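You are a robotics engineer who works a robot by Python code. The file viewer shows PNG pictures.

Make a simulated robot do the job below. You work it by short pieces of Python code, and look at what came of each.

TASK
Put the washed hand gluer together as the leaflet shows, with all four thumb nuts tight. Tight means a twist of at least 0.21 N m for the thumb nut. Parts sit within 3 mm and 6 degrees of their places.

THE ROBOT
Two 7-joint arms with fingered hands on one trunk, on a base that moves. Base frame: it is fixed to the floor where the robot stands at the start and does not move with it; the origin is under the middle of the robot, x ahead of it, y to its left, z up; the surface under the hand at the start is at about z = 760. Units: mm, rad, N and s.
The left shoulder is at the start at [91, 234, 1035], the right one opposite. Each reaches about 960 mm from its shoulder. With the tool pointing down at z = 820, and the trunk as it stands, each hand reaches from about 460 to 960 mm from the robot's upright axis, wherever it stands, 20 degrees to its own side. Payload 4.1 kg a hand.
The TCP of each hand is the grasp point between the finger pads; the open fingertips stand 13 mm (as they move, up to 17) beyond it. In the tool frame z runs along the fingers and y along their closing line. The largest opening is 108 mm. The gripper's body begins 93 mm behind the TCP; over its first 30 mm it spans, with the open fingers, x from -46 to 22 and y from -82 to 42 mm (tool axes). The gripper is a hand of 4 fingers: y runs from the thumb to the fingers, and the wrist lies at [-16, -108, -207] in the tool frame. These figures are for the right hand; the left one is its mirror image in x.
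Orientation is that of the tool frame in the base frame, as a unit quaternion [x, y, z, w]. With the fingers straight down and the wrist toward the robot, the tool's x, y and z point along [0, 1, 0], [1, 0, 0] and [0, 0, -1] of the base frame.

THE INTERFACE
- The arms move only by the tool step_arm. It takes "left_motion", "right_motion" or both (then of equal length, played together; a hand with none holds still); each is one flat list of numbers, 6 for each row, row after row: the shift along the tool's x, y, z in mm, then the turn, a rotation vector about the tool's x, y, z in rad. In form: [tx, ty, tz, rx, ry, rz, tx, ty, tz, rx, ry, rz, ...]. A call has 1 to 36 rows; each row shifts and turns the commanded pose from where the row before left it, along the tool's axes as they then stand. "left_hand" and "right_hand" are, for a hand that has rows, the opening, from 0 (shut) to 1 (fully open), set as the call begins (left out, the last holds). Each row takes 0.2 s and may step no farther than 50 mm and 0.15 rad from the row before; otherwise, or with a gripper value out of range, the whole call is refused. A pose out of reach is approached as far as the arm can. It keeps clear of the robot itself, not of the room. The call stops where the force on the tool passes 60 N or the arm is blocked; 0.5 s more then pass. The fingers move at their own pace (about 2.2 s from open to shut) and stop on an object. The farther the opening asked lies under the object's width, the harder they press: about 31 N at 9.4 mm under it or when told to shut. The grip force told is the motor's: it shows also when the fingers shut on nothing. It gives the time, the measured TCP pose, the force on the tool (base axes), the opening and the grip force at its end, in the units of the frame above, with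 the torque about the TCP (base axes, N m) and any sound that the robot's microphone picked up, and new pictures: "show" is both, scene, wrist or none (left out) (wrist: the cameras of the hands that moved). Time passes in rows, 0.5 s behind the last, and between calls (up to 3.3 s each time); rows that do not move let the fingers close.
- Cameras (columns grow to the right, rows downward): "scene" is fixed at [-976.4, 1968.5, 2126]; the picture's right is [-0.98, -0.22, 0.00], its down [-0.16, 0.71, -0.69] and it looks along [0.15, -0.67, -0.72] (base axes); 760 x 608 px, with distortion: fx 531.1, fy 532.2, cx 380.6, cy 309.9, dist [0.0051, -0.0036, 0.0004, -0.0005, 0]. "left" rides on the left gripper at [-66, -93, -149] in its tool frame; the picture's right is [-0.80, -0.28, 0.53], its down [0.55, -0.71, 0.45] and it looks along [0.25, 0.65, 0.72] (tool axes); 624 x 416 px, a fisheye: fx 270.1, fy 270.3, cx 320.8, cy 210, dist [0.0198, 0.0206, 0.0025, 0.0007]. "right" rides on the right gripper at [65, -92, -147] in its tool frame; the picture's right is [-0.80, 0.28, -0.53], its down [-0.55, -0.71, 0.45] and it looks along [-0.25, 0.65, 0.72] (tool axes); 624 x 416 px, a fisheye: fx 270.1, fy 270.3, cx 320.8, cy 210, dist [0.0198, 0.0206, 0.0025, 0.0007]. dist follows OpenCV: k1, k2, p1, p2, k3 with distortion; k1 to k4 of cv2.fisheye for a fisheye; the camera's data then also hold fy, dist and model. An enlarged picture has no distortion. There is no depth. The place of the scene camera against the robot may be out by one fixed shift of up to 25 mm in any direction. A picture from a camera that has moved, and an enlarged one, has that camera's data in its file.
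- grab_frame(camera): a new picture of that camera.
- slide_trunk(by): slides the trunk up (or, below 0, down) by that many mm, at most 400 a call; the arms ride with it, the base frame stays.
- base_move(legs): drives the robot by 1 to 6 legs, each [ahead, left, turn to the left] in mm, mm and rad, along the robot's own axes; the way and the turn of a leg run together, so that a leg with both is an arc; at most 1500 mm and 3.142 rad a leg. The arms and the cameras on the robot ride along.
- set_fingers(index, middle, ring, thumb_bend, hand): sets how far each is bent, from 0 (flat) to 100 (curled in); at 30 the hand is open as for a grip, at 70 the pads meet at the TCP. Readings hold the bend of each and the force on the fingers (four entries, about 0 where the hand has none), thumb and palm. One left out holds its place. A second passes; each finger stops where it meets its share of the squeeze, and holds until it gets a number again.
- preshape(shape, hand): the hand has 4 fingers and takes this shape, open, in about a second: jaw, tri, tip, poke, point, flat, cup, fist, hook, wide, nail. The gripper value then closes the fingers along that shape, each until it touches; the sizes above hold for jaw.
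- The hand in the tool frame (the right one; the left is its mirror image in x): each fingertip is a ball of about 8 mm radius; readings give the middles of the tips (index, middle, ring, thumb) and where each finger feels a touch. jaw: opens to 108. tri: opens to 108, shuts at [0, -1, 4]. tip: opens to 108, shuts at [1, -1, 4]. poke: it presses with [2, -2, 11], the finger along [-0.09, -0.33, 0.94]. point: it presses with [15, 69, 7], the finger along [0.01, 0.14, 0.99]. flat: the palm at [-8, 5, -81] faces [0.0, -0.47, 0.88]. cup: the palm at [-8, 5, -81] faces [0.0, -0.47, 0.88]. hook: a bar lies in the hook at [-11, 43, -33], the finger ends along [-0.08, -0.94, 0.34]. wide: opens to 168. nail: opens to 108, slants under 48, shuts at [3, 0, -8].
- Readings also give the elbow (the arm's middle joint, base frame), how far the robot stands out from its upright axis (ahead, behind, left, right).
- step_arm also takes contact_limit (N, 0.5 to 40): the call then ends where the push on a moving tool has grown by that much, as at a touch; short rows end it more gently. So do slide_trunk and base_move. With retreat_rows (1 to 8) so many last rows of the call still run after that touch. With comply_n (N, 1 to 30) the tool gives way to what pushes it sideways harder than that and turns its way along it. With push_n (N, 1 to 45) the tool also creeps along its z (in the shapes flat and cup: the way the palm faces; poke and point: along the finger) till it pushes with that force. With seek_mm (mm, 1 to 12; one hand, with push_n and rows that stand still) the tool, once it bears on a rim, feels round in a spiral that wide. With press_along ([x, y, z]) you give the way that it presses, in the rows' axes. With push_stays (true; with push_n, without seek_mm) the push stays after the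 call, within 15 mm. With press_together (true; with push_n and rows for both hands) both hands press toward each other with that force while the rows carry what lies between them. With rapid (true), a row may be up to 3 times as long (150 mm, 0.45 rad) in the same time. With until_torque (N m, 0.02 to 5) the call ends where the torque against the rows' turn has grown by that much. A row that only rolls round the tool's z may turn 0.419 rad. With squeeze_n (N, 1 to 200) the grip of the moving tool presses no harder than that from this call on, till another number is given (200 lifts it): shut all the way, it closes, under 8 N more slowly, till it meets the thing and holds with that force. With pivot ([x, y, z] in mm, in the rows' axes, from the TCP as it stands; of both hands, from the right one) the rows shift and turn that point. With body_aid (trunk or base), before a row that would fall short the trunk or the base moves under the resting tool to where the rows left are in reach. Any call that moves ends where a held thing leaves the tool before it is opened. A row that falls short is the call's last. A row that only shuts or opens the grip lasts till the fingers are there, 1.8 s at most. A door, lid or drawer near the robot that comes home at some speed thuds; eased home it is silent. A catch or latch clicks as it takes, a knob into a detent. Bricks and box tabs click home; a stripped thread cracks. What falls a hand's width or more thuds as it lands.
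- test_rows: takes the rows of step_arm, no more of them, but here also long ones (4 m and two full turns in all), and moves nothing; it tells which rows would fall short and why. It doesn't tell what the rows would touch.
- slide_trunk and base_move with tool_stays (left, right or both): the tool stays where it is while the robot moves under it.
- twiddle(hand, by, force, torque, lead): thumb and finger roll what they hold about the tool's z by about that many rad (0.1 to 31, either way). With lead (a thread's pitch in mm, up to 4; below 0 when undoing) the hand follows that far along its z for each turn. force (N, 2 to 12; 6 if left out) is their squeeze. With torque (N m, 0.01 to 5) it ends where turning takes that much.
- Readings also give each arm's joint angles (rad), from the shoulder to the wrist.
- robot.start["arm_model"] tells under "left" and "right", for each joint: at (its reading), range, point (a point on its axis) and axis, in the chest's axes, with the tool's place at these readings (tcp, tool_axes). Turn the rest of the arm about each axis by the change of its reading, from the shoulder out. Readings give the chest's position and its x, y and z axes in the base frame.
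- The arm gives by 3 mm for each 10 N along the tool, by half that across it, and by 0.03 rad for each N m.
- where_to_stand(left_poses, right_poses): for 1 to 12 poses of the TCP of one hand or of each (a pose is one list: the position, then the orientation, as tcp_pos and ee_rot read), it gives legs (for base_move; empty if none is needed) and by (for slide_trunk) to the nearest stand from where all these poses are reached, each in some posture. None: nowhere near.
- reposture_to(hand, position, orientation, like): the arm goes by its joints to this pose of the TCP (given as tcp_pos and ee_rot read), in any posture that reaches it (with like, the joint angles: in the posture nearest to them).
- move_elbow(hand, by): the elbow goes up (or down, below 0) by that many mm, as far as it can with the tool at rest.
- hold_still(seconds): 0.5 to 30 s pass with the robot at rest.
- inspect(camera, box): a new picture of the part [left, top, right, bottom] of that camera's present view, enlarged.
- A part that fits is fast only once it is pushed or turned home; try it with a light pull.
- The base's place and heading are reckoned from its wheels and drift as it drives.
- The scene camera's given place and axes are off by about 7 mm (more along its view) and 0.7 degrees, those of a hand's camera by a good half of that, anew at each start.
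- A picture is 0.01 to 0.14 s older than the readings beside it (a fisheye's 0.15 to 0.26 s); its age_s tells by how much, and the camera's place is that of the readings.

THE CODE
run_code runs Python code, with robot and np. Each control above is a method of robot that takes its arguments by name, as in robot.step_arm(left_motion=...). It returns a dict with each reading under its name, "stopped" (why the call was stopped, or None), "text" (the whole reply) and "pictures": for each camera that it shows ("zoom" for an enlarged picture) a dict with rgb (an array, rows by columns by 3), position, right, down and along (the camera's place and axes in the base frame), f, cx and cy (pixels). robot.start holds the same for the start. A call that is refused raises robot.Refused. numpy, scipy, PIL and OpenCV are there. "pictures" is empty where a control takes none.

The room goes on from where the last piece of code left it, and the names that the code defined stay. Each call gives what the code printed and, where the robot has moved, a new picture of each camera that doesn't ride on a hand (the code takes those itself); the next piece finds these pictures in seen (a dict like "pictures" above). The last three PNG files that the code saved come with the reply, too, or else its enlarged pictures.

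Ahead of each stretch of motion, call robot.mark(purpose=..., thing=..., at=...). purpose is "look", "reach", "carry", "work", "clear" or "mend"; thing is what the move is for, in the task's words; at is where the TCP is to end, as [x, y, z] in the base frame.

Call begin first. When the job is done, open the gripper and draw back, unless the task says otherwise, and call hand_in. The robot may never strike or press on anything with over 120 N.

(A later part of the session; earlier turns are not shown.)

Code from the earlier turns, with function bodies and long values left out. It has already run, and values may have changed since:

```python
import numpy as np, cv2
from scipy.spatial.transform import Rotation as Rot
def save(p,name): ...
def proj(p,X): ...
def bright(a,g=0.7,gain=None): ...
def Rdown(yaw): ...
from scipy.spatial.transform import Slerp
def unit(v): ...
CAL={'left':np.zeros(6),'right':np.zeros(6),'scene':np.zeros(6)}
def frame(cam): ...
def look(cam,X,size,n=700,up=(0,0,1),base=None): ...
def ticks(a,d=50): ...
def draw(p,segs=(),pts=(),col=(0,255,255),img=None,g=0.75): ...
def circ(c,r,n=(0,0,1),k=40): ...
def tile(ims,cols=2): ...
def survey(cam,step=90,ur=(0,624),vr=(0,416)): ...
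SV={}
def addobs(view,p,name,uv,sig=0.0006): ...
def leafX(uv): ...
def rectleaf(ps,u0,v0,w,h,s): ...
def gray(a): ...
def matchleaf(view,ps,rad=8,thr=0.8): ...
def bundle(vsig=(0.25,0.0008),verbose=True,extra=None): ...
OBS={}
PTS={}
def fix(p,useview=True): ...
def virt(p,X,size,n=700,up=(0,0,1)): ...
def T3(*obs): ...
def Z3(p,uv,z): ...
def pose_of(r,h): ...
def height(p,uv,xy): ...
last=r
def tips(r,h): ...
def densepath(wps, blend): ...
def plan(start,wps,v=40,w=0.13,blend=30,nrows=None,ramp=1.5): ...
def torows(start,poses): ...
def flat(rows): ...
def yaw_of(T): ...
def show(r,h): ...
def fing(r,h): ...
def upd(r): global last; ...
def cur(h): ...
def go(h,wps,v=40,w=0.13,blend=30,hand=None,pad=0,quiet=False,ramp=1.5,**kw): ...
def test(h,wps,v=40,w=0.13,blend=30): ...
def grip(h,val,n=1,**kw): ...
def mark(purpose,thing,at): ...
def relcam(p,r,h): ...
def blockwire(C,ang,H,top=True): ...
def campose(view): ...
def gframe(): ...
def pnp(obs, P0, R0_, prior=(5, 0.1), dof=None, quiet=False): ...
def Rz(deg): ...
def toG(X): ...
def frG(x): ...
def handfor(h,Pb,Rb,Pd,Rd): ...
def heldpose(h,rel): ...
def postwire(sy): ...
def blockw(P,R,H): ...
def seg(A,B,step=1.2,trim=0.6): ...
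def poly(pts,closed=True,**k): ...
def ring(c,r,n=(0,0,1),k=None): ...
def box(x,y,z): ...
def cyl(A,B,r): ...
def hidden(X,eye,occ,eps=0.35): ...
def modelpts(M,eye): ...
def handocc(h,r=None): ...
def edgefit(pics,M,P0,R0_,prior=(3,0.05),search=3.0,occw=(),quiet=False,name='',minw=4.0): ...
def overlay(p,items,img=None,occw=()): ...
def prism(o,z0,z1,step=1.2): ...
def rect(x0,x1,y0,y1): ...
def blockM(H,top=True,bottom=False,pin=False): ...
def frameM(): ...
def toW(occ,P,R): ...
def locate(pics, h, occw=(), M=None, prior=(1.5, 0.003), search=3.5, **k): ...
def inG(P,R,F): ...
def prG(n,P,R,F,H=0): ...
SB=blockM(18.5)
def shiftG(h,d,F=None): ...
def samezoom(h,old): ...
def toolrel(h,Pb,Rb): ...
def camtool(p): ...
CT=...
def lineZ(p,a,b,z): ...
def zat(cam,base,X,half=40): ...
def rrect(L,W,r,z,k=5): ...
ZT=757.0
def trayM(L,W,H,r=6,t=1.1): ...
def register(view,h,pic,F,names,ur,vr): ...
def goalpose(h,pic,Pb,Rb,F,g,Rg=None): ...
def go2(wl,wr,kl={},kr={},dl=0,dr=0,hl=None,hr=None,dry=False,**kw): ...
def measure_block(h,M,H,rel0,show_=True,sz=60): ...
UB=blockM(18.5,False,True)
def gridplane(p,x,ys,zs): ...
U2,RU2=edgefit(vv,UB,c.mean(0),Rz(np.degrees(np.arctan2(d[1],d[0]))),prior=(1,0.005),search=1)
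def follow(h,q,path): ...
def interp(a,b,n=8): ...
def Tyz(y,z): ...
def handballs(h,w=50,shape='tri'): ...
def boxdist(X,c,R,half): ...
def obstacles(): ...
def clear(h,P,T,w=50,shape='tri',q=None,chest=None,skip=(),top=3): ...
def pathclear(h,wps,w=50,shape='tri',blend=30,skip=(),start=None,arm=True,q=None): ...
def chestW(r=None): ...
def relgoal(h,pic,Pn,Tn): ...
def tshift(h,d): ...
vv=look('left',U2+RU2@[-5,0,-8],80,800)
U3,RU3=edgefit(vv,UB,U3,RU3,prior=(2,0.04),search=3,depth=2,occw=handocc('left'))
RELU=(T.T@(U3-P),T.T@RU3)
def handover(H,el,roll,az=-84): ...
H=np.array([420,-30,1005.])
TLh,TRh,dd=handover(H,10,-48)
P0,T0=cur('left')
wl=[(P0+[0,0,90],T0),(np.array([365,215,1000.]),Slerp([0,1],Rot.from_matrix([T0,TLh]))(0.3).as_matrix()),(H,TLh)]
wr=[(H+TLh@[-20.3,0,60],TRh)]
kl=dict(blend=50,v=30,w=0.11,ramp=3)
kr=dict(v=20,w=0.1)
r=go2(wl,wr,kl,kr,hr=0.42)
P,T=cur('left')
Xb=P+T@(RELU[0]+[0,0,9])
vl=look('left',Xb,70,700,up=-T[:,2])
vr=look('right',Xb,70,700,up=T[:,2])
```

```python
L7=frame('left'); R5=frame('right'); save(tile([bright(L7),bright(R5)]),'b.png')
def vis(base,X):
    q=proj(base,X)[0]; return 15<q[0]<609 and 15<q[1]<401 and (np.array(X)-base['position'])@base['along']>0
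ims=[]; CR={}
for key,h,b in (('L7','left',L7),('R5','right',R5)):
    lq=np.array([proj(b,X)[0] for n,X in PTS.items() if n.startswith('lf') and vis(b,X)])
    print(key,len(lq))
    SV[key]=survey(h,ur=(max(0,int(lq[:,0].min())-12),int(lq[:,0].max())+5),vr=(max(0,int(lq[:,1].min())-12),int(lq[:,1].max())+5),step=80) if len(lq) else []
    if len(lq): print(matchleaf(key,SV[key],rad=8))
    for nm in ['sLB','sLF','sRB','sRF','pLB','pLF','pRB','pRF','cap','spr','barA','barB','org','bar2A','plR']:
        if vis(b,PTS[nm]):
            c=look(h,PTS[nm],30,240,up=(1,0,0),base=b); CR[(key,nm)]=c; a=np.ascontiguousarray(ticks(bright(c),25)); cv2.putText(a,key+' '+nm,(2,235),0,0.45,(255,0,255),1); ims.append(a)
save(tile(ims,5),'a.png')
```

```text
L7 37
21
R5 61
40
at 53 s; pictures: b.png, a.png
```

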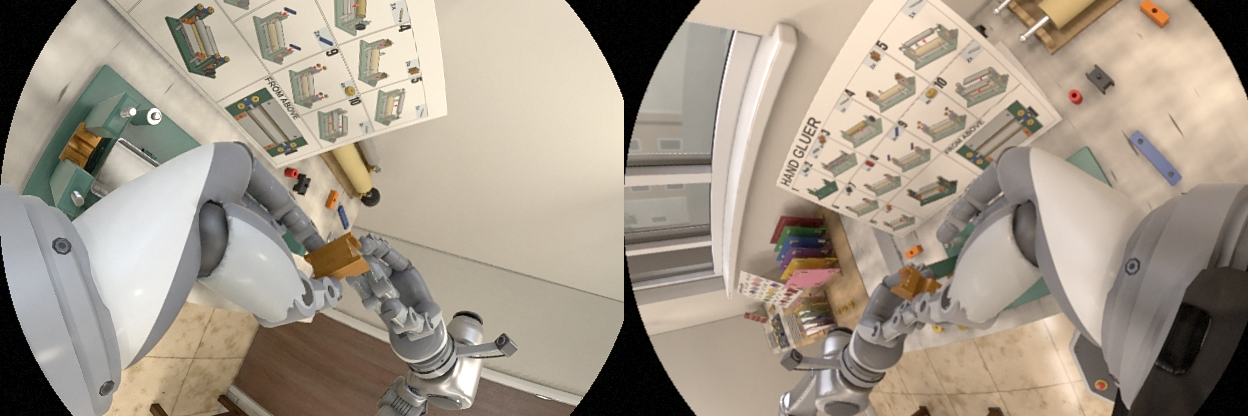

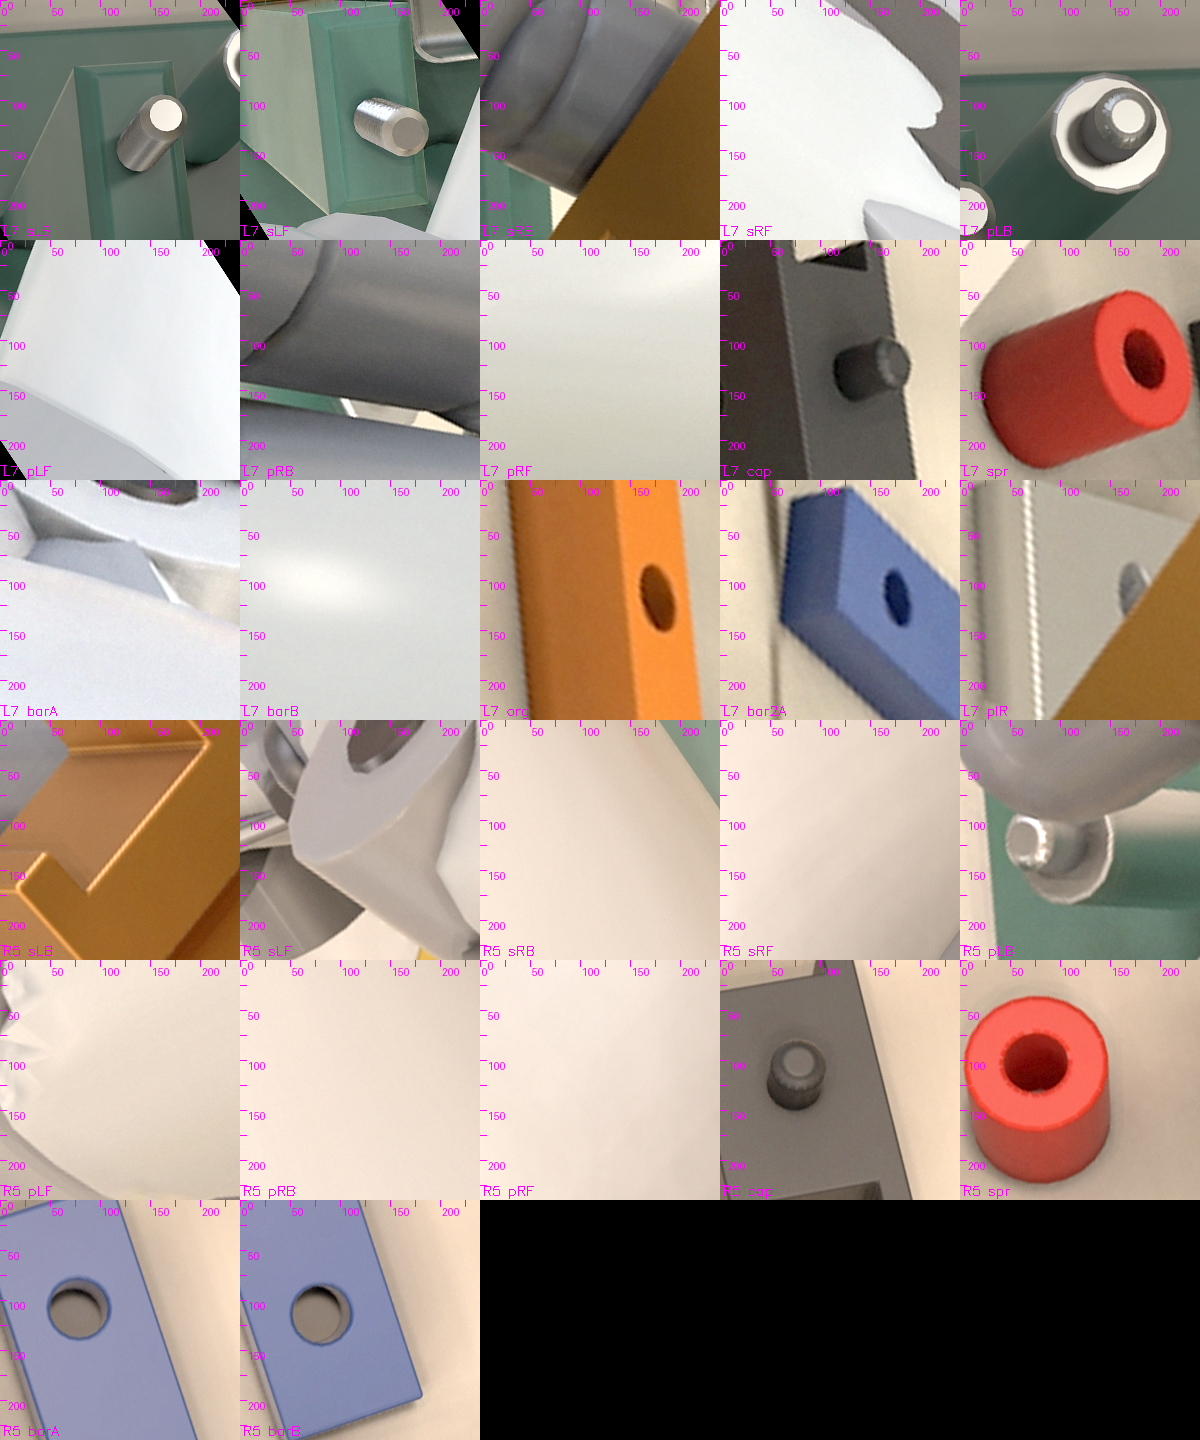

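```python
for k in [k for k in OBS if k[0] in ('L7','R5')]: del OBS[k]
pk={('L7','sLB'):(166,114),('L7','sLF'):(166,133),('L7','pLB'):(168,116),('L7','cap'):(174,123),('L7','spr'):(184,119),('L7','org'):(178,118),('L7','bar2A'):(178,118),
    ('R5','pLB'):(62,119),('R5','cap'):(78,97),('R5','spr'):(76,102),('R5','barA'):(79,109),('R5','barB'):(81,114)}
for (k,nm),uv in pk.items(): addobs(k,CR[(k,nm)],nm,uv,0.0005)
bundle(vsig=(1.0,0.002),verbose=False)
for k in ('L7','R5'): print(matchleaf(k,SV[k],rad=5))
bundle(vsig=(1.0,0.002)); GC,GA=gframe(); print(GC,GA)
for h in ('left','right'): print(h,Rot.from_rotvec(CT[h][1]).as_matrix()@CAL[h][:3])
```

```text
38
52
cal L [-0.16 -2.6   3.39  0.86  2.48 -0.13] sd [0.49 0.53 0.6  0.95 1.02 1.1 ]
cal R [  4.83  -1.12 -11.78   6.08   2.46   6.82] sd [0.58 0.61 0.68 1.12 1.23 1.26]
stand 0 [-1.44 -1.48  0.28]
  L0 63 med 0.04 max 0.28 [ 0.34  0.64  0.23 -1.14  0.97  1.15]
  L1 66 med 0.04 max 0.40 [ 0.42  0.64 -1.17  0.7  -0.42 -0.75]
  R0 71 med 0.05 max 1.24 [ 0.14 -0.1   0.41 -0.64 -0.77 -0.01]
  R1 74 med 0.04 max 0.39 [-0.16 -0.05 -1.15  0.82  0.89  0.52]
  L2 36 med 0.04 max 0.27 [0.1  0.66 0.42 0.77 0.49 0.67]
  L3 18 med 0.04 max 1.06 [-0.   -0.38  0.83  0.2   1.14 -0.99]
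  L4 25 med 0.04 max 0.09 [-0.11 -2.16  0.11  1.19 -2.19 -3.88]
  L5 16 med 0.04 max 0.10 [-0.72  1.23 -1.05 -0.73  0.38  2.63]
  R2 7 med 0.01 max 0.03 [-1.    0.08 -0.04  0.55 -1.29 -0.93]
  R3 36 med 0.05 max 0.22 [ 1.03 -0.12 -0.75  1.    0.33  0.57]
  L7 45 med 0.04 max 0.75 [-0.05 -0.91  1.   -0.87  0.04  1.15]
  R5 57 med 0.04 max 0.18 [ 0.54  0.07  0.22 -0.76  1.24  0.94]
  sLB [434.91 100.08 919.8 ] [0.5  0.44 0.59] res [0.2 0.  0.2 0.1 0.1 0.1 0.  0.1]
  sLF [375.57  93.73 919.87] [0.51 0.44 0.6 ] res [0.2 0.1 0.  0.1 0.1]
  sRB [ 463.65 -167.9   919.83] [0.58 0.55 0.71] res [0.1 0.3 0.2]
  sRF [ 404.42 -174.18  921.41] [0.65 0.77 1.58] res [0. 0.]
  pLB [467.85  64.47 841.5 ] [0.51 0.45 0.65] res [0.2 1.2 0.4 0.1 0.1 0.  0.1 0.2 0.1]
  pLF [350.94  51.93 853.59] [0.53 0.45 0.64] res [0.3 0.  0.4 0.2 0.  0.1 0.2]
  pRB [ 488.73 -126.17  840.67] [0.57 0.54 0.69] res [0.3 0.3 0.2 0.4 0.3]
  pRF [ 371.48 -138.03  853.32] [0.56 0.54 0.66] res [0.1 0.1 0.2 0.1]
  b1_0 [392.22 191.1  779.65] [0.57 0.57 0.79] res [0.  0.  0.2 0.2]
  b1_1 [387.36 153.83 779.98] [0.57 0.53 0.78] res [0.1 0.2 0.1 0. ]
  b1_2 [365.13 156.61 779.86] [0.57 0.53 0.8 ] res [0.  0.  0.1 0.1]
  b1_3 [369.8  193.99 779.54] [0.58 0.6  1.1 ] res [0.1 0.1]
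  cap [ 598.26 -251.76  785.79] [0.69 0.63 0.86] res [0.2 0.  0.  0.7 0.2]
  spr [ 592.81 -206.21  780.4 ] [0.63 0.59 0.75] res [0.1 0.1 0.  0.  0.1]
  barA [ 491.62 -257.42  769.45] [0.6  0.62 0.94] res [0.  0.1 0.  0. ]
  barB [ 434.92 -276.17  769.67] [0.61 0.64 1.03] res [0.2 0.  0.1]
  org [ 643.53 -379.68  776.22] [0.78 0.82 0.86] res [0.1 0.  0.  0.1]
  bar2A [ 653.29 -453.56  769.28] [0.86 0.99 0.94] res [0.1 0.  0.1]
  plR [ 581.71 -483.63  769.16] [0.81 1.01 0.99] res [0. 0.]
[419.64 -37.07 920.23] 6.133178793313249
left [-0.46  4.08  1.2 ]
right [ -0.32  -5.48 -11.54]
at 53 s; pictures: none, as the robot has not moved
```

```python
GZ=np.mean([PTS[k][2] for k in ('sLB','sLF','sRB')])-915.3; print(GZ)
def toG(X): return (np.array(X,float)-np.r_[GC[:2],GZ])@Rz(GA)
def frG(x): return np.array(x,float)@Rz(GA).T+np.r_[GC[:2],GZ]
ZW=ZT+GZ
P,T=camtool(vl)
U3,RU3=edgefit(vl,UB,P+T@(RELU[0]-[0,0,4.6]),T@RELU[1],prior=(2,0.04),search=4,depth=2,occw=handocc('left'))
print('in left tool',T.T@(U3-P),Rot.from_matrix(T.T@RU3).as_euler('xyz',degrees=True))
# the same block, notch side as its top
Rn=RU3@np.diag([-1,1,-1.]); Pn=U3-RU3[:,2]*18.5
Pn2,Rn2=edgefit(vr,SB,Pn,Rn,prior=(2,0.04),search=4,depth=2,occw=handocc('right'))
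P,T=camtool(vr); print('in right tool',T.T@(Pn2-P),Rot.from_matrix(T.T@Rn2).as_euler('xyz',degrees=True))
ims=[overlay(vl,[(UB,U3,RU3)]),overlay(vr,[(SB,Pn2,Rn2)])]
for h in ('left','right'):
    b=frame(h); P,T=camtool(b); tp=P+np.array(last[h+'_fingertips'])[[0,3]]@T.T
    v=look(h,tp.mean(0),80,700,up=-T[:,2],base=b); ims.append(draw(v,[circ(t,7,t-v['position']) for t in tp],tp))
save(tile(ims),'a.png')
```

```text
4.533729321007854
 shift [ 0.59 -0.79  0.03] sd [0.1  0.32 0.14] turn deg [ 3.05 -0.66 -3.31] sd [0.29 0.16 0.29] inl 267/326
in left tool [-11.67   0.56  -5.17] [ 177.58   -4.56 -177.68]
 shift [ 0.67 -4.37  0.08] sd [0.06 0.52 0.42] turn deg [2.77 0.3  0.04] sd [0.31 0.22 0.28] inl 248/305
in right tool [-11.35  -0.4   43.57] [-179.85   -7.17  177.65]
at 53 s; pictures: a.png
```

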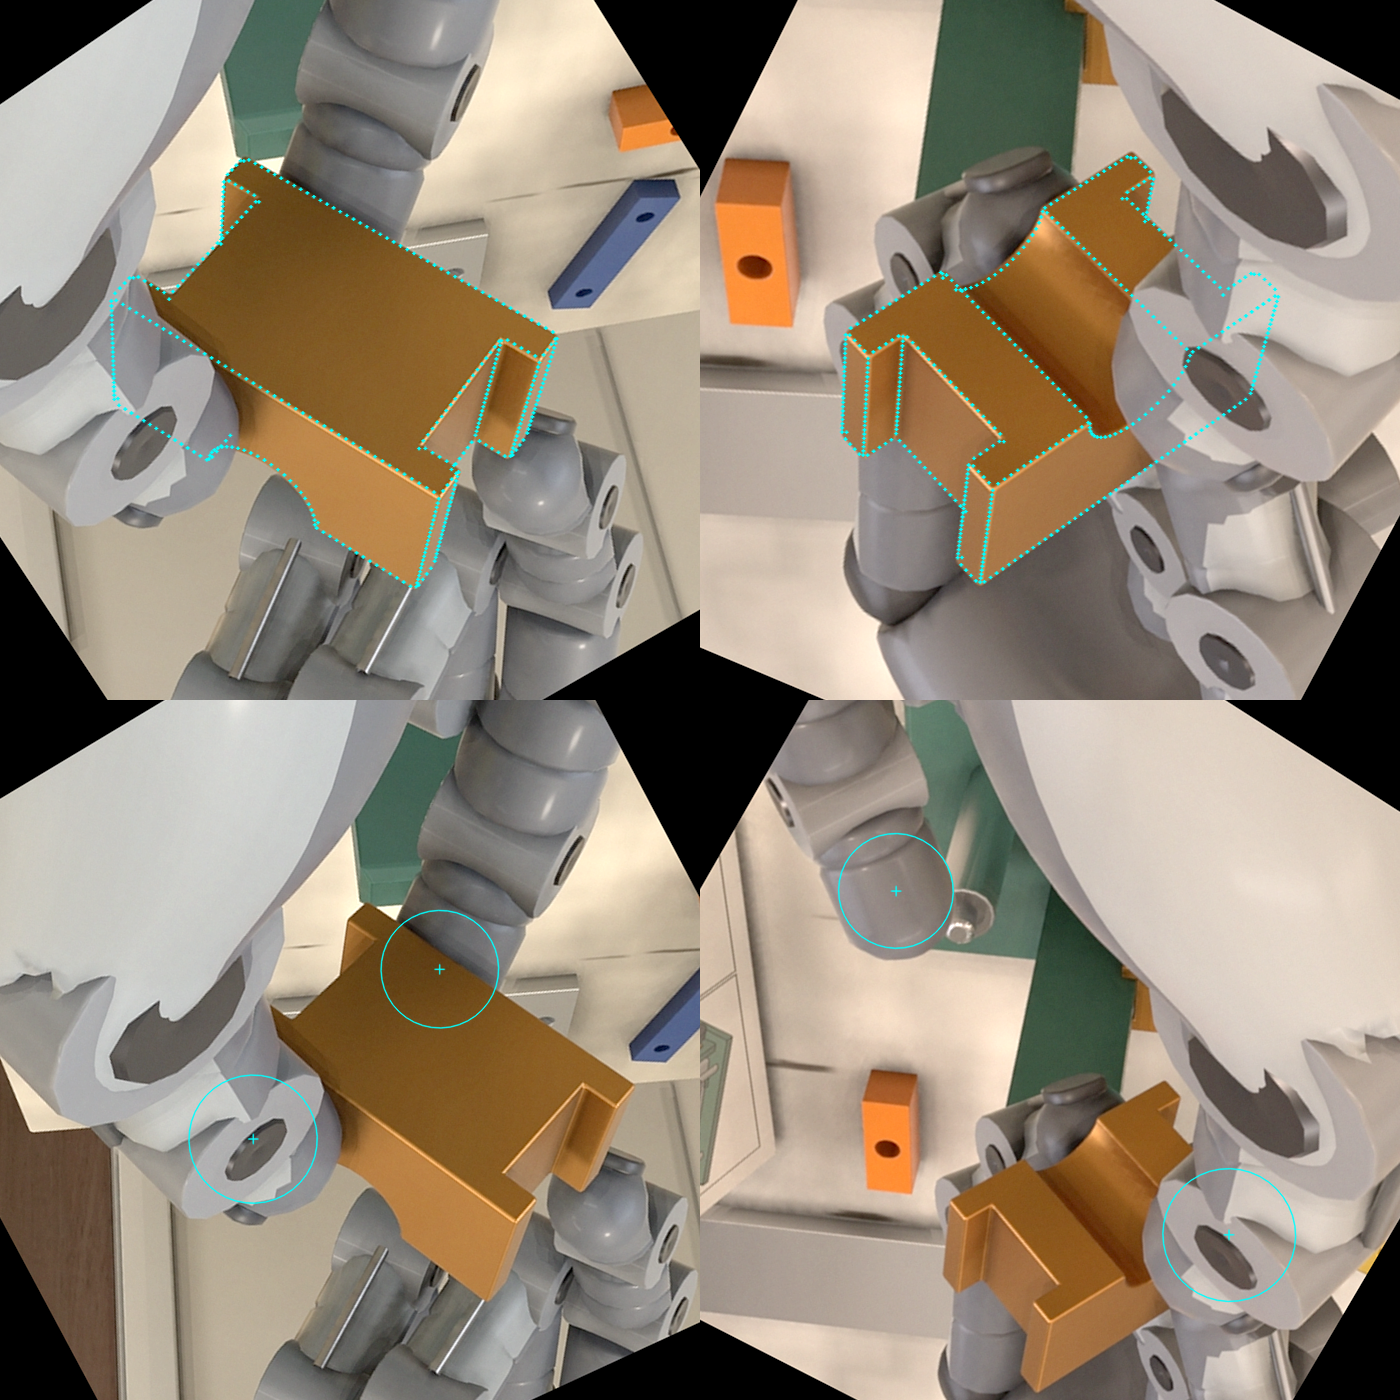

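```python
Pc,Tc=camtool(vr)
Tn=Rn2@np.diag([-1,1,-1.]) if (Rn2[:,1]@Tc[:,1])>0 else Rn2@np.diag([1,-1,-1.])
Pn=Pn2-Tn@np.array([-8.8,0,-6.3])
g=relgoal('right',vr,Pn,Tn)
r=go('right',[(g[0]-g[1][:,2]*18,g[1]),g],v=8,blend=8,contact_limit=3); fing(r,'right'); show(r,'left')
P,T=cur('right'); vr=look('right',P+T@[-5,0,3],70,700,up=-T[:,2]); vl=look('left',P+T@[-5,0,3],70,700,up=T[:,2])
P,T=camtool(vr)
Pn2,Rn2=edgefit(vr,SB,P+T@[-8.8,0,-6.3],Rn2,prior=(2,0.03),search=4,depth=2,occw=handocc('right'))
print('in right tool',T.T@(Pn2-P),Rot.from_matrix(T.T@Rn2).as_euler('xyz',degrees=True))
save(tile([bright(vl),overlay(vr,[(SB,Pn2,Rn2)],occw=handocc('right'))]),'a.png')
```

```text
t 56.1 right P [ 435.3  -38.4 1020.6] yaw -4.11 z-axis [-0.016, 0.996, -0.088] w 45.8 grip 0.1 F [-0.1, 0.8, 0.7] M [0.0, 0.0, -0.02] | stopped: None
   > right joints allow a turn about the tool's z of: [6.283, -3.665]
   rows 8 err [ 1.71 -0.44  0.43] [ 5.4  1.7 -0.2]
   tips [[0.1, 30.6, 3.6], [-8.6, -4.5, -50.9], [-27.2, -8.0, -60.3], [-3.5, -30.9, 3.2]] ff [0.1, 0.0, 0.0, 0.0, 0.1, 0.1] bend [53.0, 93.0, 95.0, 53.0] q [1.365, 1.211, -1.035, 2.103, -1.717, 0.663, -0.548]
t 56.1 left P [ 420.1  -28.9 1005.1] yaw -4.67 z-axis [0.101, -0.98, 0.17] w 18.6 grip 12.8 F [0.3, -0.3, -0.8] M [0.01, 0.01, 0.02] | stopped: None
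   > right joints allow a turn about the tool's z of: [6.283, -3.665]
 shift [-1.04 -0.65 -0.43] sd [0.12 0.57 0.49] turn deg [ 0.56  1.86 -0.11] sd [0.36 0.24 0.3 ] inl 207/235
in right tool [-9.89 -0.4  -6.89] [ 179.77   -0.06 -178.33]
at 56 s; pictures: scene, a.png
```

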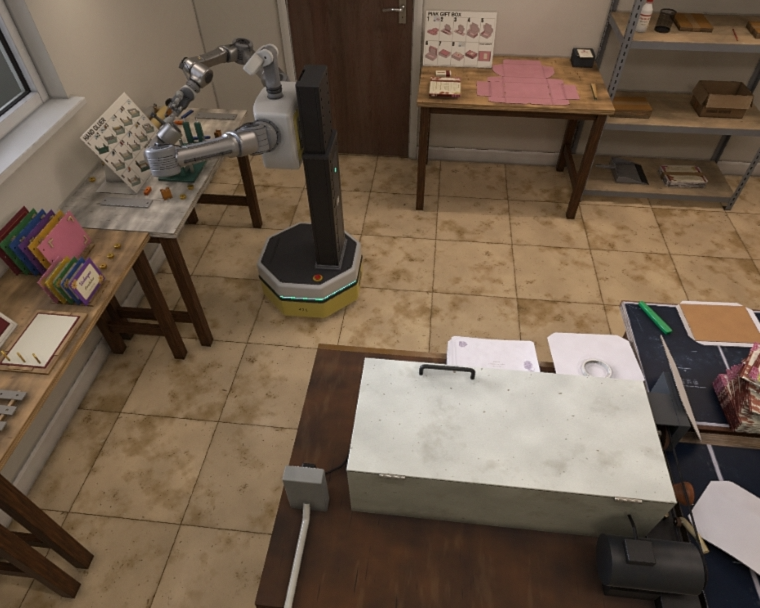

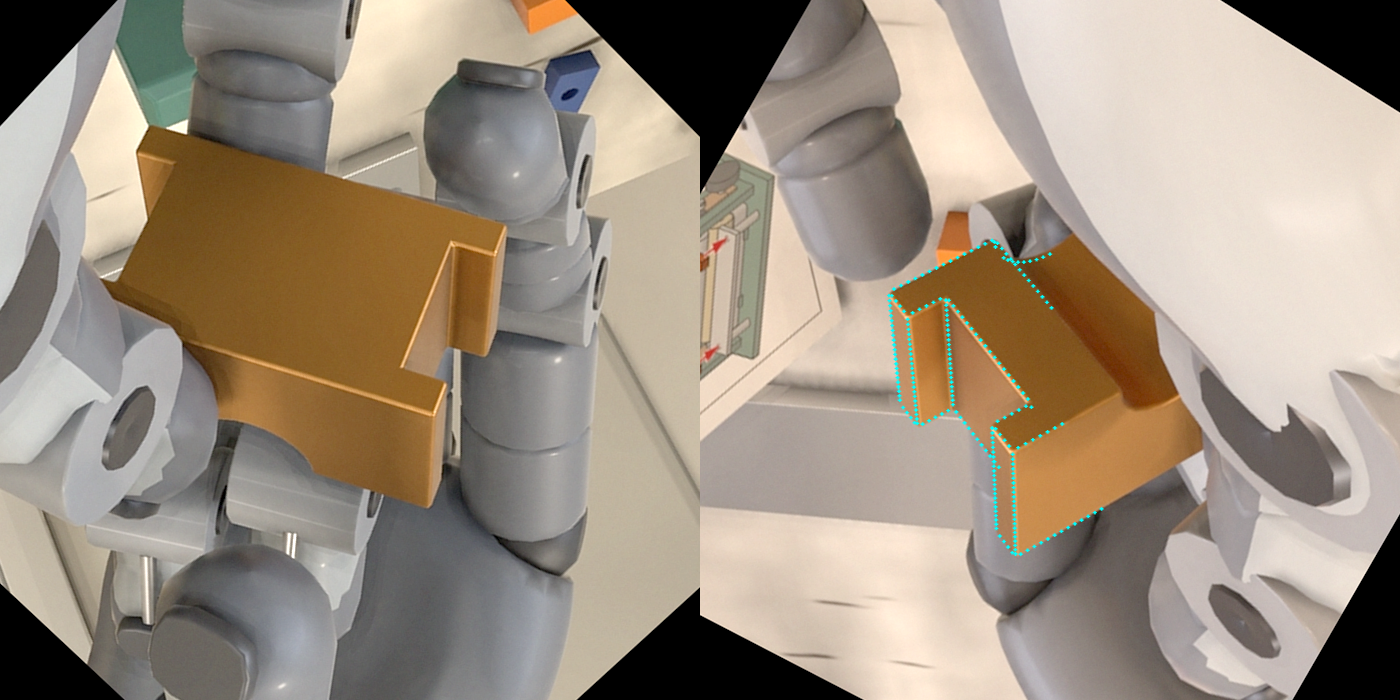

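```python
r=grip('right',0,squeeze_n=18); show(r,'left'); fing(r,'left')
P,T=cur('right'); vr=look('right',P+T@[-5,0,3],70,700,up=-T[:,2]); vl=look('left',P+T@[-5,0,3],70,700,up=T[:,2])
P,T=camtool(vr)
Pn2,Rn2=edgefit(vr,SB,P+T@[-9.8,0,-6.8],Rn2,prior=(2,0.03),search=3,depth=2,occw=handocc('right'))
print('in right tool',T.T@(Pn2-P),Rot.from_matrix(T.T@Rn2).as_euler('xyz',degrees=True))
save(tile([bright(vl),overlay(vr,[(SB,Pn2,Rn2)],occw=handocc('right'))]),'a.png')
```

```text
t 58.0 right P [ 435.4  -38.5 1020.6] yaw -4.22 z-axis [-0.013, 0.996, -0.086] w 20.8 grip 17.9 F [-0.4, 0.1, -0.4] M [-0.02, 0.01, -0.07] | stopped: None
   > right joints allow a turn about the tool's z of: [6.283, -3.665]
   tips [[0.9, 16.5, 4.6], [-9.2, -4.8, -53.2], [-27.3, -7.7, -62.0], [-0.2, -15.7, 3.3]] ff [11.3, 0.0, 0.0, 0.0, 10.6, 0.0] bend [62.0, 94.0, 96.0, 63.0] q [1.365, 1.211, -1.035, 2.105, -1.719, 0.663, -0.548]
t 58.0 left P [ 420.1  -28.9 1005.3] yaw -4.67 z-axis [0.101, -0.98, 0.17] w 18.9 grip 12.1 F [-0.4, -0.6, -0.5] M [0.03, -0.02, 0.03] | stopped: None
   > right joints allow a turn about the tool's z of: [6.283, -3.665]
   tips [[0.3, 17.2, 4.2], [9.4, -3.1, -62.3], [27.1, -5.1, -70.4], [0.7, -16.1, 2.9]] ff [10.8, 0.0, 0.1, 0.0, 10.7, 0.0] bend [62.0, 100.0, 100.0, 64.0] q [1.477, 1.271, -1.571, 2.136, -0.948, -0.005, -1.36]
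 shift [-0.34 -0.45  0.45] sd [0.19 0.87 0.78] turn deg [-0.86  0.11 -0.3 ] sd [0.42 0.35 0.38] inl 153/193
in right tool [-9.76 -0.53 -7.28] [-179.43    0.32 -178.18]
at 58 s; pictures: scene, a.png
```

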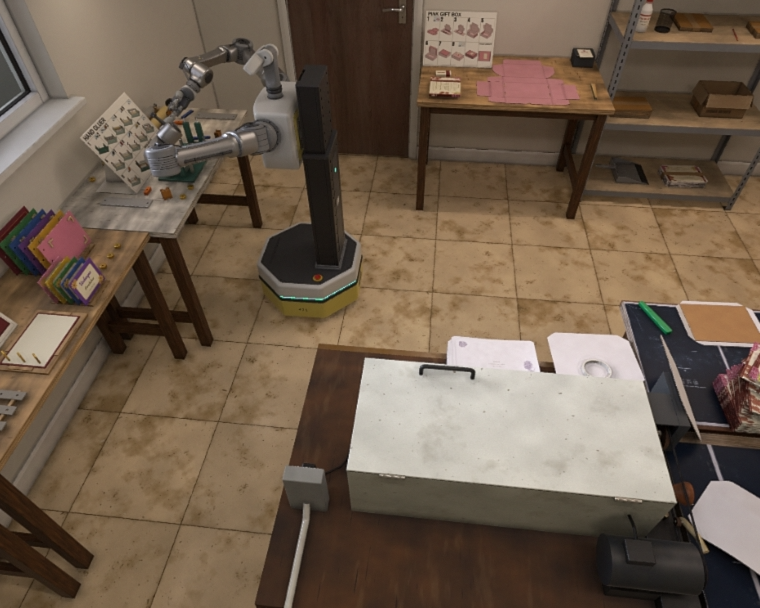

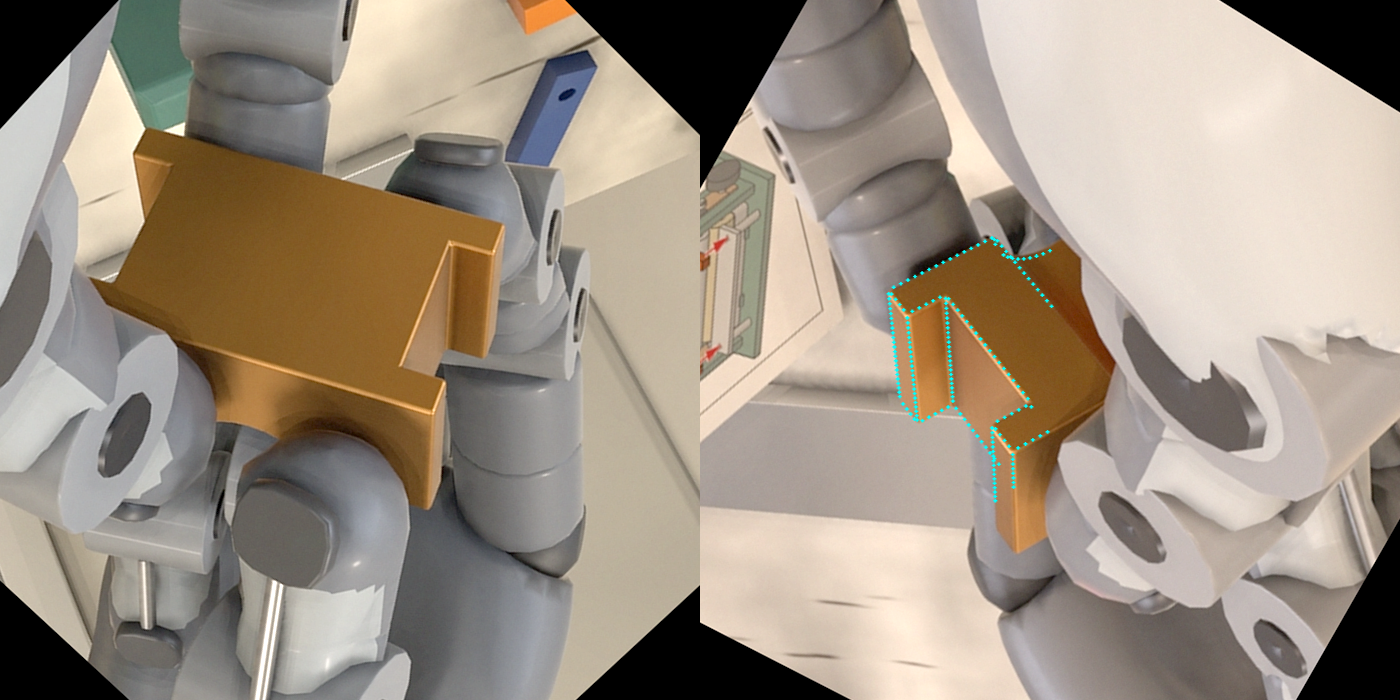

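```python
r=upd(robot.set_fingers(ring=30,hand='right')); show(r,'right'); fing(r,'right'); fing(r,'left')
```

```text
t 59.3 right P [ 435.4  -38.4 1020.6] yaw -4.24 z-axis [-0.015, 0.996, -0.089] w 17.9 grip 16.5 F [0.0, -0.5, 0.2] M [-0.01, 0.0, -0.05] | stopped: None
   tips [[0.1, 17.5, 4.0], [-8.8, -4.0, -57.2], [-28.4, -3.1, -41.8], [-0.1, -16.6, 1.3]] ff [16.8, 0.0, 0.0, 0.0, 16.1, 0.1] bend [63.0, 96.0, 85.0, 63.0] q [1.365, 1.211, -1.035, 2.105, -1.719, 0.663, -0.546]
   tips [[0.3, 17.2, 4.2], [9.4, -3.1, -62.3], [27.1, -5.1, -70.4], [0.7, -16.1, 2.9]] ff [10.8, 0.1, 0.0, 0.0, 10.6, 0.1] bend [62.0, 100.0, 100.0, 64.0] q [1.478, 1.271, -1.573, 2.136, -0.948, -0.007, -1.358]
at 59 s; pictures: scene
```

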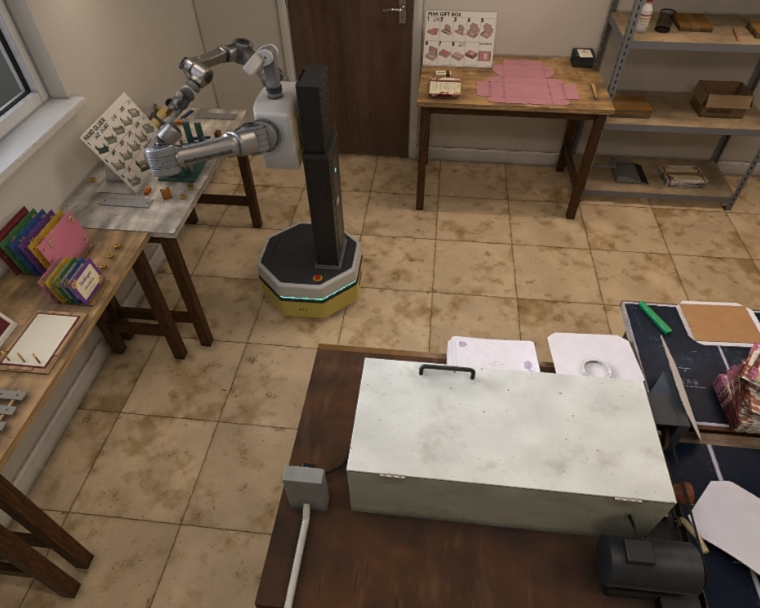

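```python
r=upd(robot.hold_still(seconds=2.0)); show(r,'right'); fing(r,'right'); fing(r,'left')
P,T=cur('right'); vr=look('right',P+T@[-5,0,3],70,700,up=-T[:,2]); vl=look('left',P+T@[-15,10,0],100,700,up=T[:,2])
P,T=camtool(vr)
Pn2,Rn2=edgefit(vr,SB,P+T@[-9.8,0,-6.8],Rn2,prior=(2,0.03),search=3,depth=2,occw=handocc('right'))
print('in right tool',T.T@(Pn2-P),Rot.from_matrix(T.T@Rn2).as_euler('xyz',degrees=True))
save(tile([bright(vl),overlay(vr,[(SB,Pn2,Rn2)],occw=handocc('right'))]),'a.png')
```

```text
t 61.3 right P [ 435.3  -38.4 1020.7] yaw -4.27 z-axis [-0.014, 0.996, -0.088] w 17.9 grip 16.5 F [-0.4, 0.8, -0.3] M [-0.01, -0.04, 0.03] | stopped: None
   tips [[0.1, 17.5, 4.0], [-8.8, -4.0, -57.2], [-28.7, -2.4, -40.2], [-0.1, -16.6, 1.3]] ff [16.4, 0.1, 0.0, 0.0, 16.4, 0.0] bend [63.0, 96.0, 84.0, 63.0] q [1.365, 1.211, -1.035, 2.105, -1.719, 0.663, -0.546]
   tips [[-0.7, 16.4, 3.4], [9.4, -3.1, -62.3], [27.1, -5.1, -70.4], [0.7, -16.1, 2.9]] ff [11.9, 0.0, 0.1, 0.1, 11.3, 0.0] bend [63.0, 100.0, 100.0, 64.0] q [1.478, 1.271, -1.573, 2.136, -0.948, -0.005, -1.358]
 shift [-0.54 -0.28  0.47] sd [0.19 0.89 0.81] turn deg [ 1.32 -0.59 -0.06] sd [0.49 0.33 0.4 ] inl 160/198
in right tool [-9.87 -0.69 -7.11] [ 179.69   -0.65 -178.76]
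at 61 s; pictures: scene, a.png
```

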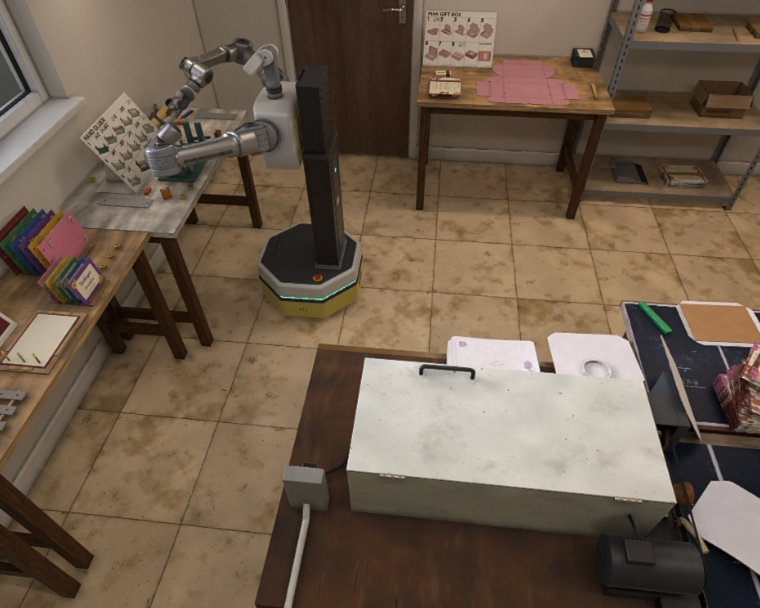

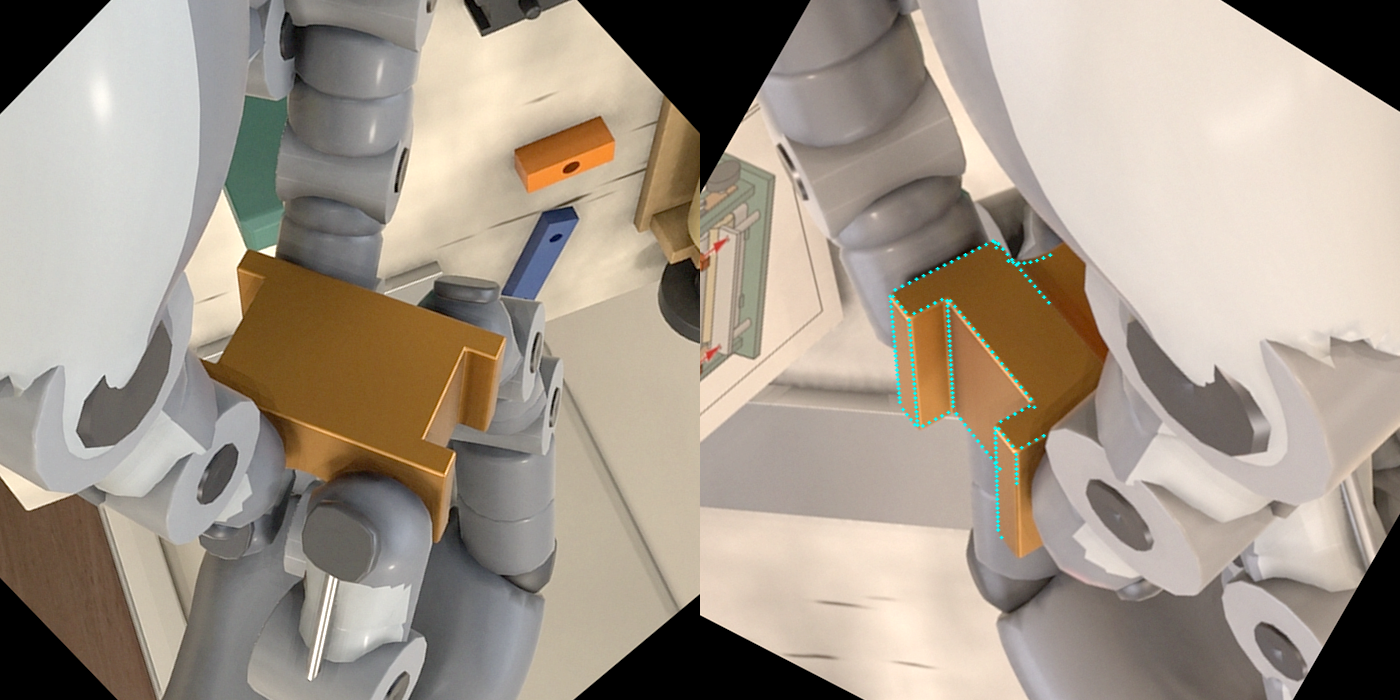

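```python
r=upd(robot.set_fingers(ring=30,hand='right')); show(r,'right'); fing(r,'right'); print(r['text'][:200])
```

```text
t 62.5 right P [ 435.3  -38.4 1020.7] yaw -4.27 z-axis [-0.014, 0.996, -0.088] w 17.9 grip 16.9 F [0.2, 1.1, 0.2] M [-0.01, -0.04, -0.01] | stopped: None
   tips [[0.1, 17.5, 4.0], [-8.8, -4.0, -57.2], [-28.3, 9.5, -23.1], [-0.1, -16.6, 1.3]] ff [16.2, 0.0, 0.0, 0.0, 16.4, 0.0] bend [63.0, 96.0, 75.0, 63.0] q [1.365, 1.211, -1.035, 2.105, -1.719, 0.663, -0.546]
t: 62.5
left_tcp_pos: [420.1, -28.9, 1005.1]
left_ee_rot: [-0.201, -0.612, 0.698, -0.312]
left_wrist_force: [-0.2, -1.0, -0.6]
left_mean force: [0.41, -0.17, -0.56]
left_moment: [0.04, -0.04, -0.02]
l
at 62 s; pictures: scene
```

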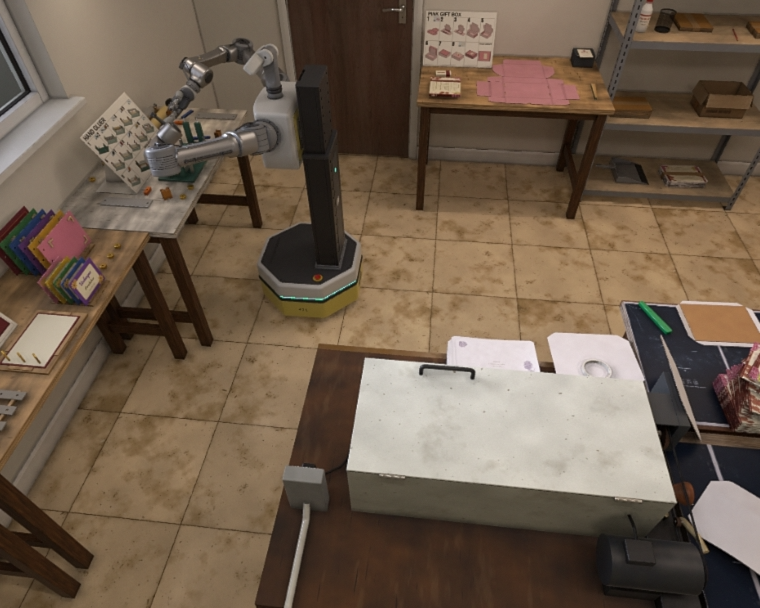

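```python
for i in range(2):
    r=upd(robot.set_fingers(ring=30,hand='right')); fing(r,'right')
show(r,'right'); fing(r,'left')
P,T=cur('right'); vr=look('right',P+T@[-5,0,3],70,700,up=-T[:,2])
P,T=camtool(vr)
Pn2,Rn2=edgefit(vr,SB,P+T@[-9.8,0,-6.8],Rn2,prior=(2,0.03),search=3,depth=2,occw=handocc('right'))
print('in right tool',T.T@(Pn2-P),Rot.from_matrix(T.T@Rn2).as_euler('xyz',degrees=True))
Tg=Rdown(GA-90); tgtR=frG([0,-134.25,905+18.5])-Tg@[-9.8,-0.5,-7.1]
P0,T0=cur('right'); sl=Slerp([0,1],Rot.from_matrix([T0,Tg]))
wr=[(P0-T0[:,2]*45,T0),(np.array([438,-150,1010.]),sl(0.7).as_matrix()),(tgtR+[0,0,35],Tg),(tgtR,Tg)]
pathclear('right',wr,w=22,shape='tri',blend=[20,40,15])
P1,T1=cur('left'); TgL=Rdown(134.4); tgtL=np.array([382.5,239.2,860]); sl=Slerp([0,1],Rot.from_matrix([T1,TgL]))
wl=[(P1-T1[:,2]*70+[0,0,12],T1),(np.array([385,200,1000.]),sl(0.6).as_matrix()),(tgtL+[0,0,50],TgL),(tgtL,TgL)]
pathclear('left',wl,w=50,shape='tip',blend=[30,50,25])
go2(wl,wr,dict(blend=[30,50,25]),dict(blend=[20,40,15],v=25),dr=2,dry=True)
```

```text
tips [[0.1, 17.5, 4.0], [-8.8, -4.0, -57.2], [-27.9, 28.3, -11.2], [-0.1, -16.6, 1.3]] ff [16.4, 0.1, 0.1, 0.1, 16.4, 0.0] bend [63.0, 96.0, 61.0, 63.0] q [1.365, 1.211, -1.035, 2.105, -1.719, 0.663, -0.546]
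   tips [[0.1, 17.5, 4.0], [-8.8, -4.0, -57.2], [-28.0, 39.2, -4.4], [-0.1, -16.6, 1.3]] ff [16.3, 0.0, 0.0, 0.1, 16.4, 0.1] bend [63.0, 96.0, 49.0, 63.0] q [1.365, 1.211, -1.035, 2.105, -1.719, 0.663, -0.546]
t 64.5 right P [ 435.3  -38.4 1020.7] yaw -4.27 z-axis [-0.014, 0.996, -0.088] w 17.9 grip 16.3 F [-0.2, 0.5, -0.7] M [0.01, 0.01, -0.05] | stopped: None
   tips [[-0.7, 16.4, 3.4], [9.4, -3.1, -62.3], [27.1, -5.1, -70.4], [0.7, -16.1, 2.9]] ff [11.8, 0.0, 0.1, 0.0, 11.1, 0.0] bend [63.0, 100.0, 100.0, 64.0] q [1.478, 1.271, -1.573, 2.136, -0.948, -0.005, -1.358]
 shift [-0.56 -0.38  0.56] sd [0.19 0.88 0.8 ] turn deg [0.23 0.05 0.07] sd [0.47 0.33 0.39] inl 162/198
in right tool [-9.83 -0.77 -7.22] [ 179.47   -0.75 -178.72]
clearance [(9.8, 'stud+1-1', 0, [444.0, -170.0, 923.0]), (11.9, 'post+1-1', 0, [444.0, -170.0, 921.0]), (16.7, 'post-1-1', 10, [444.0, -170.0, 921.0]), (22.7, 'stud-1-1', 10, [444.0, -170.0, 923.0])] margin 0.22 err 0.0
clearance [(21.8, 'stud-1+1', 44, [416.0, 9.0, 1005.0]), (23.4, 'stud+1+1', 44, [416.0, 9.0, 1005.0]), (35.2, 'post-1+1', 44, [417.0, 3.0, 1005.0]), (35.8, 'post+1+1', 44, [417.0, 3.0, 1005.0])] margin 0.14 err 0.0
21 every row is in reach
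left fingertips at the last pose, as now bent (base frame): [[370.0, 251.0, 856.0], [377.0, 231.0, 923.0], [365.0, 218.0, 931.0], [393.0, 228.0, 857.0]]
right fingertips at the last pose, as now bent (base frame): [[445.0, -186.0, 917.0], [433.0, -166.0, 978.0], [419.0, -211.0, 926.0], [441.0, -154.0, 919.0]]
at 65 s; pictures: scene, 502_zoom.png
```

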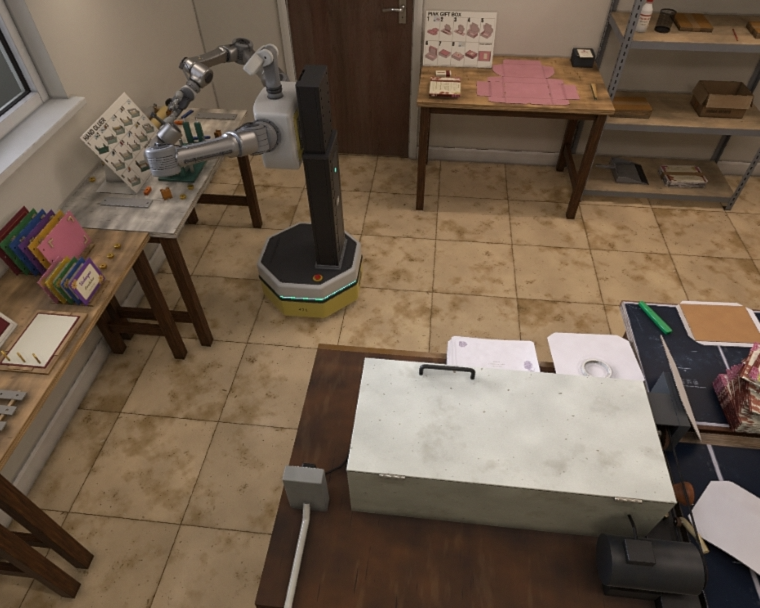

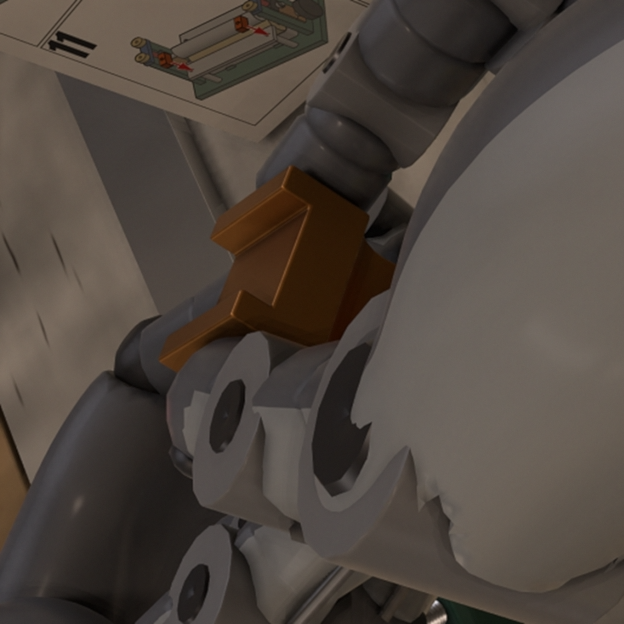

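```python
r=grip('left',0.31); fing(r,'right')
wl=[(P1-T1[:,2]*32,T1),(P1-T1[:,2]*90+[0,0,40],sl(0.1).as_matrix()),(np.array([385,205,1015.]),sl(0.6).as_matrix()),(tgtL+[0,0,50],TgL),(tgtL,TgL)]
pathclear('left',wl,w=40,shape='tip',blend=[12,30,50,25])
mark('carry','second lower bearing block',frG([0,-134,840]))
r=go2(wl,wr,dict(blend=[12,30,50,25]),dict(blend=[20,40,15],v=25,w=0.11),dr=2); fing(r,'right')
vb,Pb,Rb,F=measure_block('right',SB,18.5,[-9.8,-0.6,-7.1])
```

```text
t 66.0 left P [ 420.1  -28.9 1005.3] yaw -4.79 z-axis [0.101, -0.98, 0.171] w 34.6 grip 0.1 F [1.3, 0.9, 0.5] M [-0.01, 0.0, -0.03] | stopped: None
   > left joints allow a turn about the tool's z of: [3.491, -6.283]
   tips [[0.0, 25.0, 4.6], [9.0, -4.7, -52.4], [26.7, -8.1, -61.9], [1.7, -25.4, 3.0]] ff [0.0, 0.1, 0.0, 0.1, 0.0, 0.0] bend [57.0, 94.0, 96.0, 58.0] q [1.477, 1.271, -1.571, 2.136, -0.948, -0.005, -1.36]
   tips [[0.1, 17.5, 4.0], [-8.8, -4.0, -57.2], [-28.3, 40.9, -5.3], [-0.1, -16.6, 1.3]] ff [16.8, 0.0, 0.0, 0.0, 16.1, 0.1] bend [63.0, 96.0, 48.0, 63.0] q [1.365, 1.211, -1.035, 2.105, -1.719, 0.663, -0.548]
clearance [(19.2, 'stud-1+1', 44, [417.0, 3.0, 1002.0]), (20.9, 'stud+1+1', 44, [417.0, 3.0, 1002.0]), (31.5, 'post-1+1', 44, [417.0, -1.0, 1001.0]), (32.2, 'post+1+1', 44, [417.0, -1.0, 1001.0])] margin 0.14 err 0.0
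t 70.9 left P [380.8 239.5 860.7] yaw 134.41 z-axis [-0.001, -0.003, -1.0] w 34.9 grip 0.2 F [0.4, 0.3, -0.4] M [0.02, -0.03, 0.04] | stopped: None
   > left joints allow a turn about the tool's z of: [2.618, -3.142]
   > right joints allow a turn about the tool's z of: [3.665, -2.269]
   rows 22 err [-1.7  0.3  0.7] [-2.6  1.1  0.2]
t 70.9 right P [ 444.6 -168.7  919.8] yaw -83.70 z-axis [0.006, -0.004, -1.0] w 17.8 grip 16.5 F [-0.6, -0.2, -1.6] M [-0.01, 0.01, -0.05] | stopped: None
   > left joints allow a turn about the tool's z of: [2.618, -3.142]
   > right joints allow a turn about the tool's z of: [3.665, -2.269]
   rows 22 err [ 0.82  1.3  -1.13] [-3.7 -6.2  3. ]
   tips [[0.1, 17.5, 4.0], [-8.8, -4.0, -57.2], [-28.3, 40.9, -5.3], [-0.1, -16.6, 1.3]] ff [16.2, 0.0, 0.0, 0.0, 16.4, 0.0] bend [63.0, 96.0, 48.0, 63.0] q [2.112, 0.75, -1.932, 1.667, -1.262, 1.742, -0.473]
block shift [-0.17  0.71  0.01] sd [0.25 0.57 0.79] turn deg [ 1.71 -4.32 -0.85] sd [0.42 0.32 0.29] inl 181/225
frame shift [ 0.6   1.11 -1.11] sd [0.07 0.16 0.28] turn deg [-0.12  0.01  0.02] sd [0.06 0.04 0.07] inl 462/670
block in G [   0.29 -132.26  924.38] foot [   1.75 -131.83  905.94] rotvec deg [ 1.36 -4.51 -0.87]
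in tool [-9.9  -1.32 -7.11]
at 71 s; pictures: scene, a.png
```

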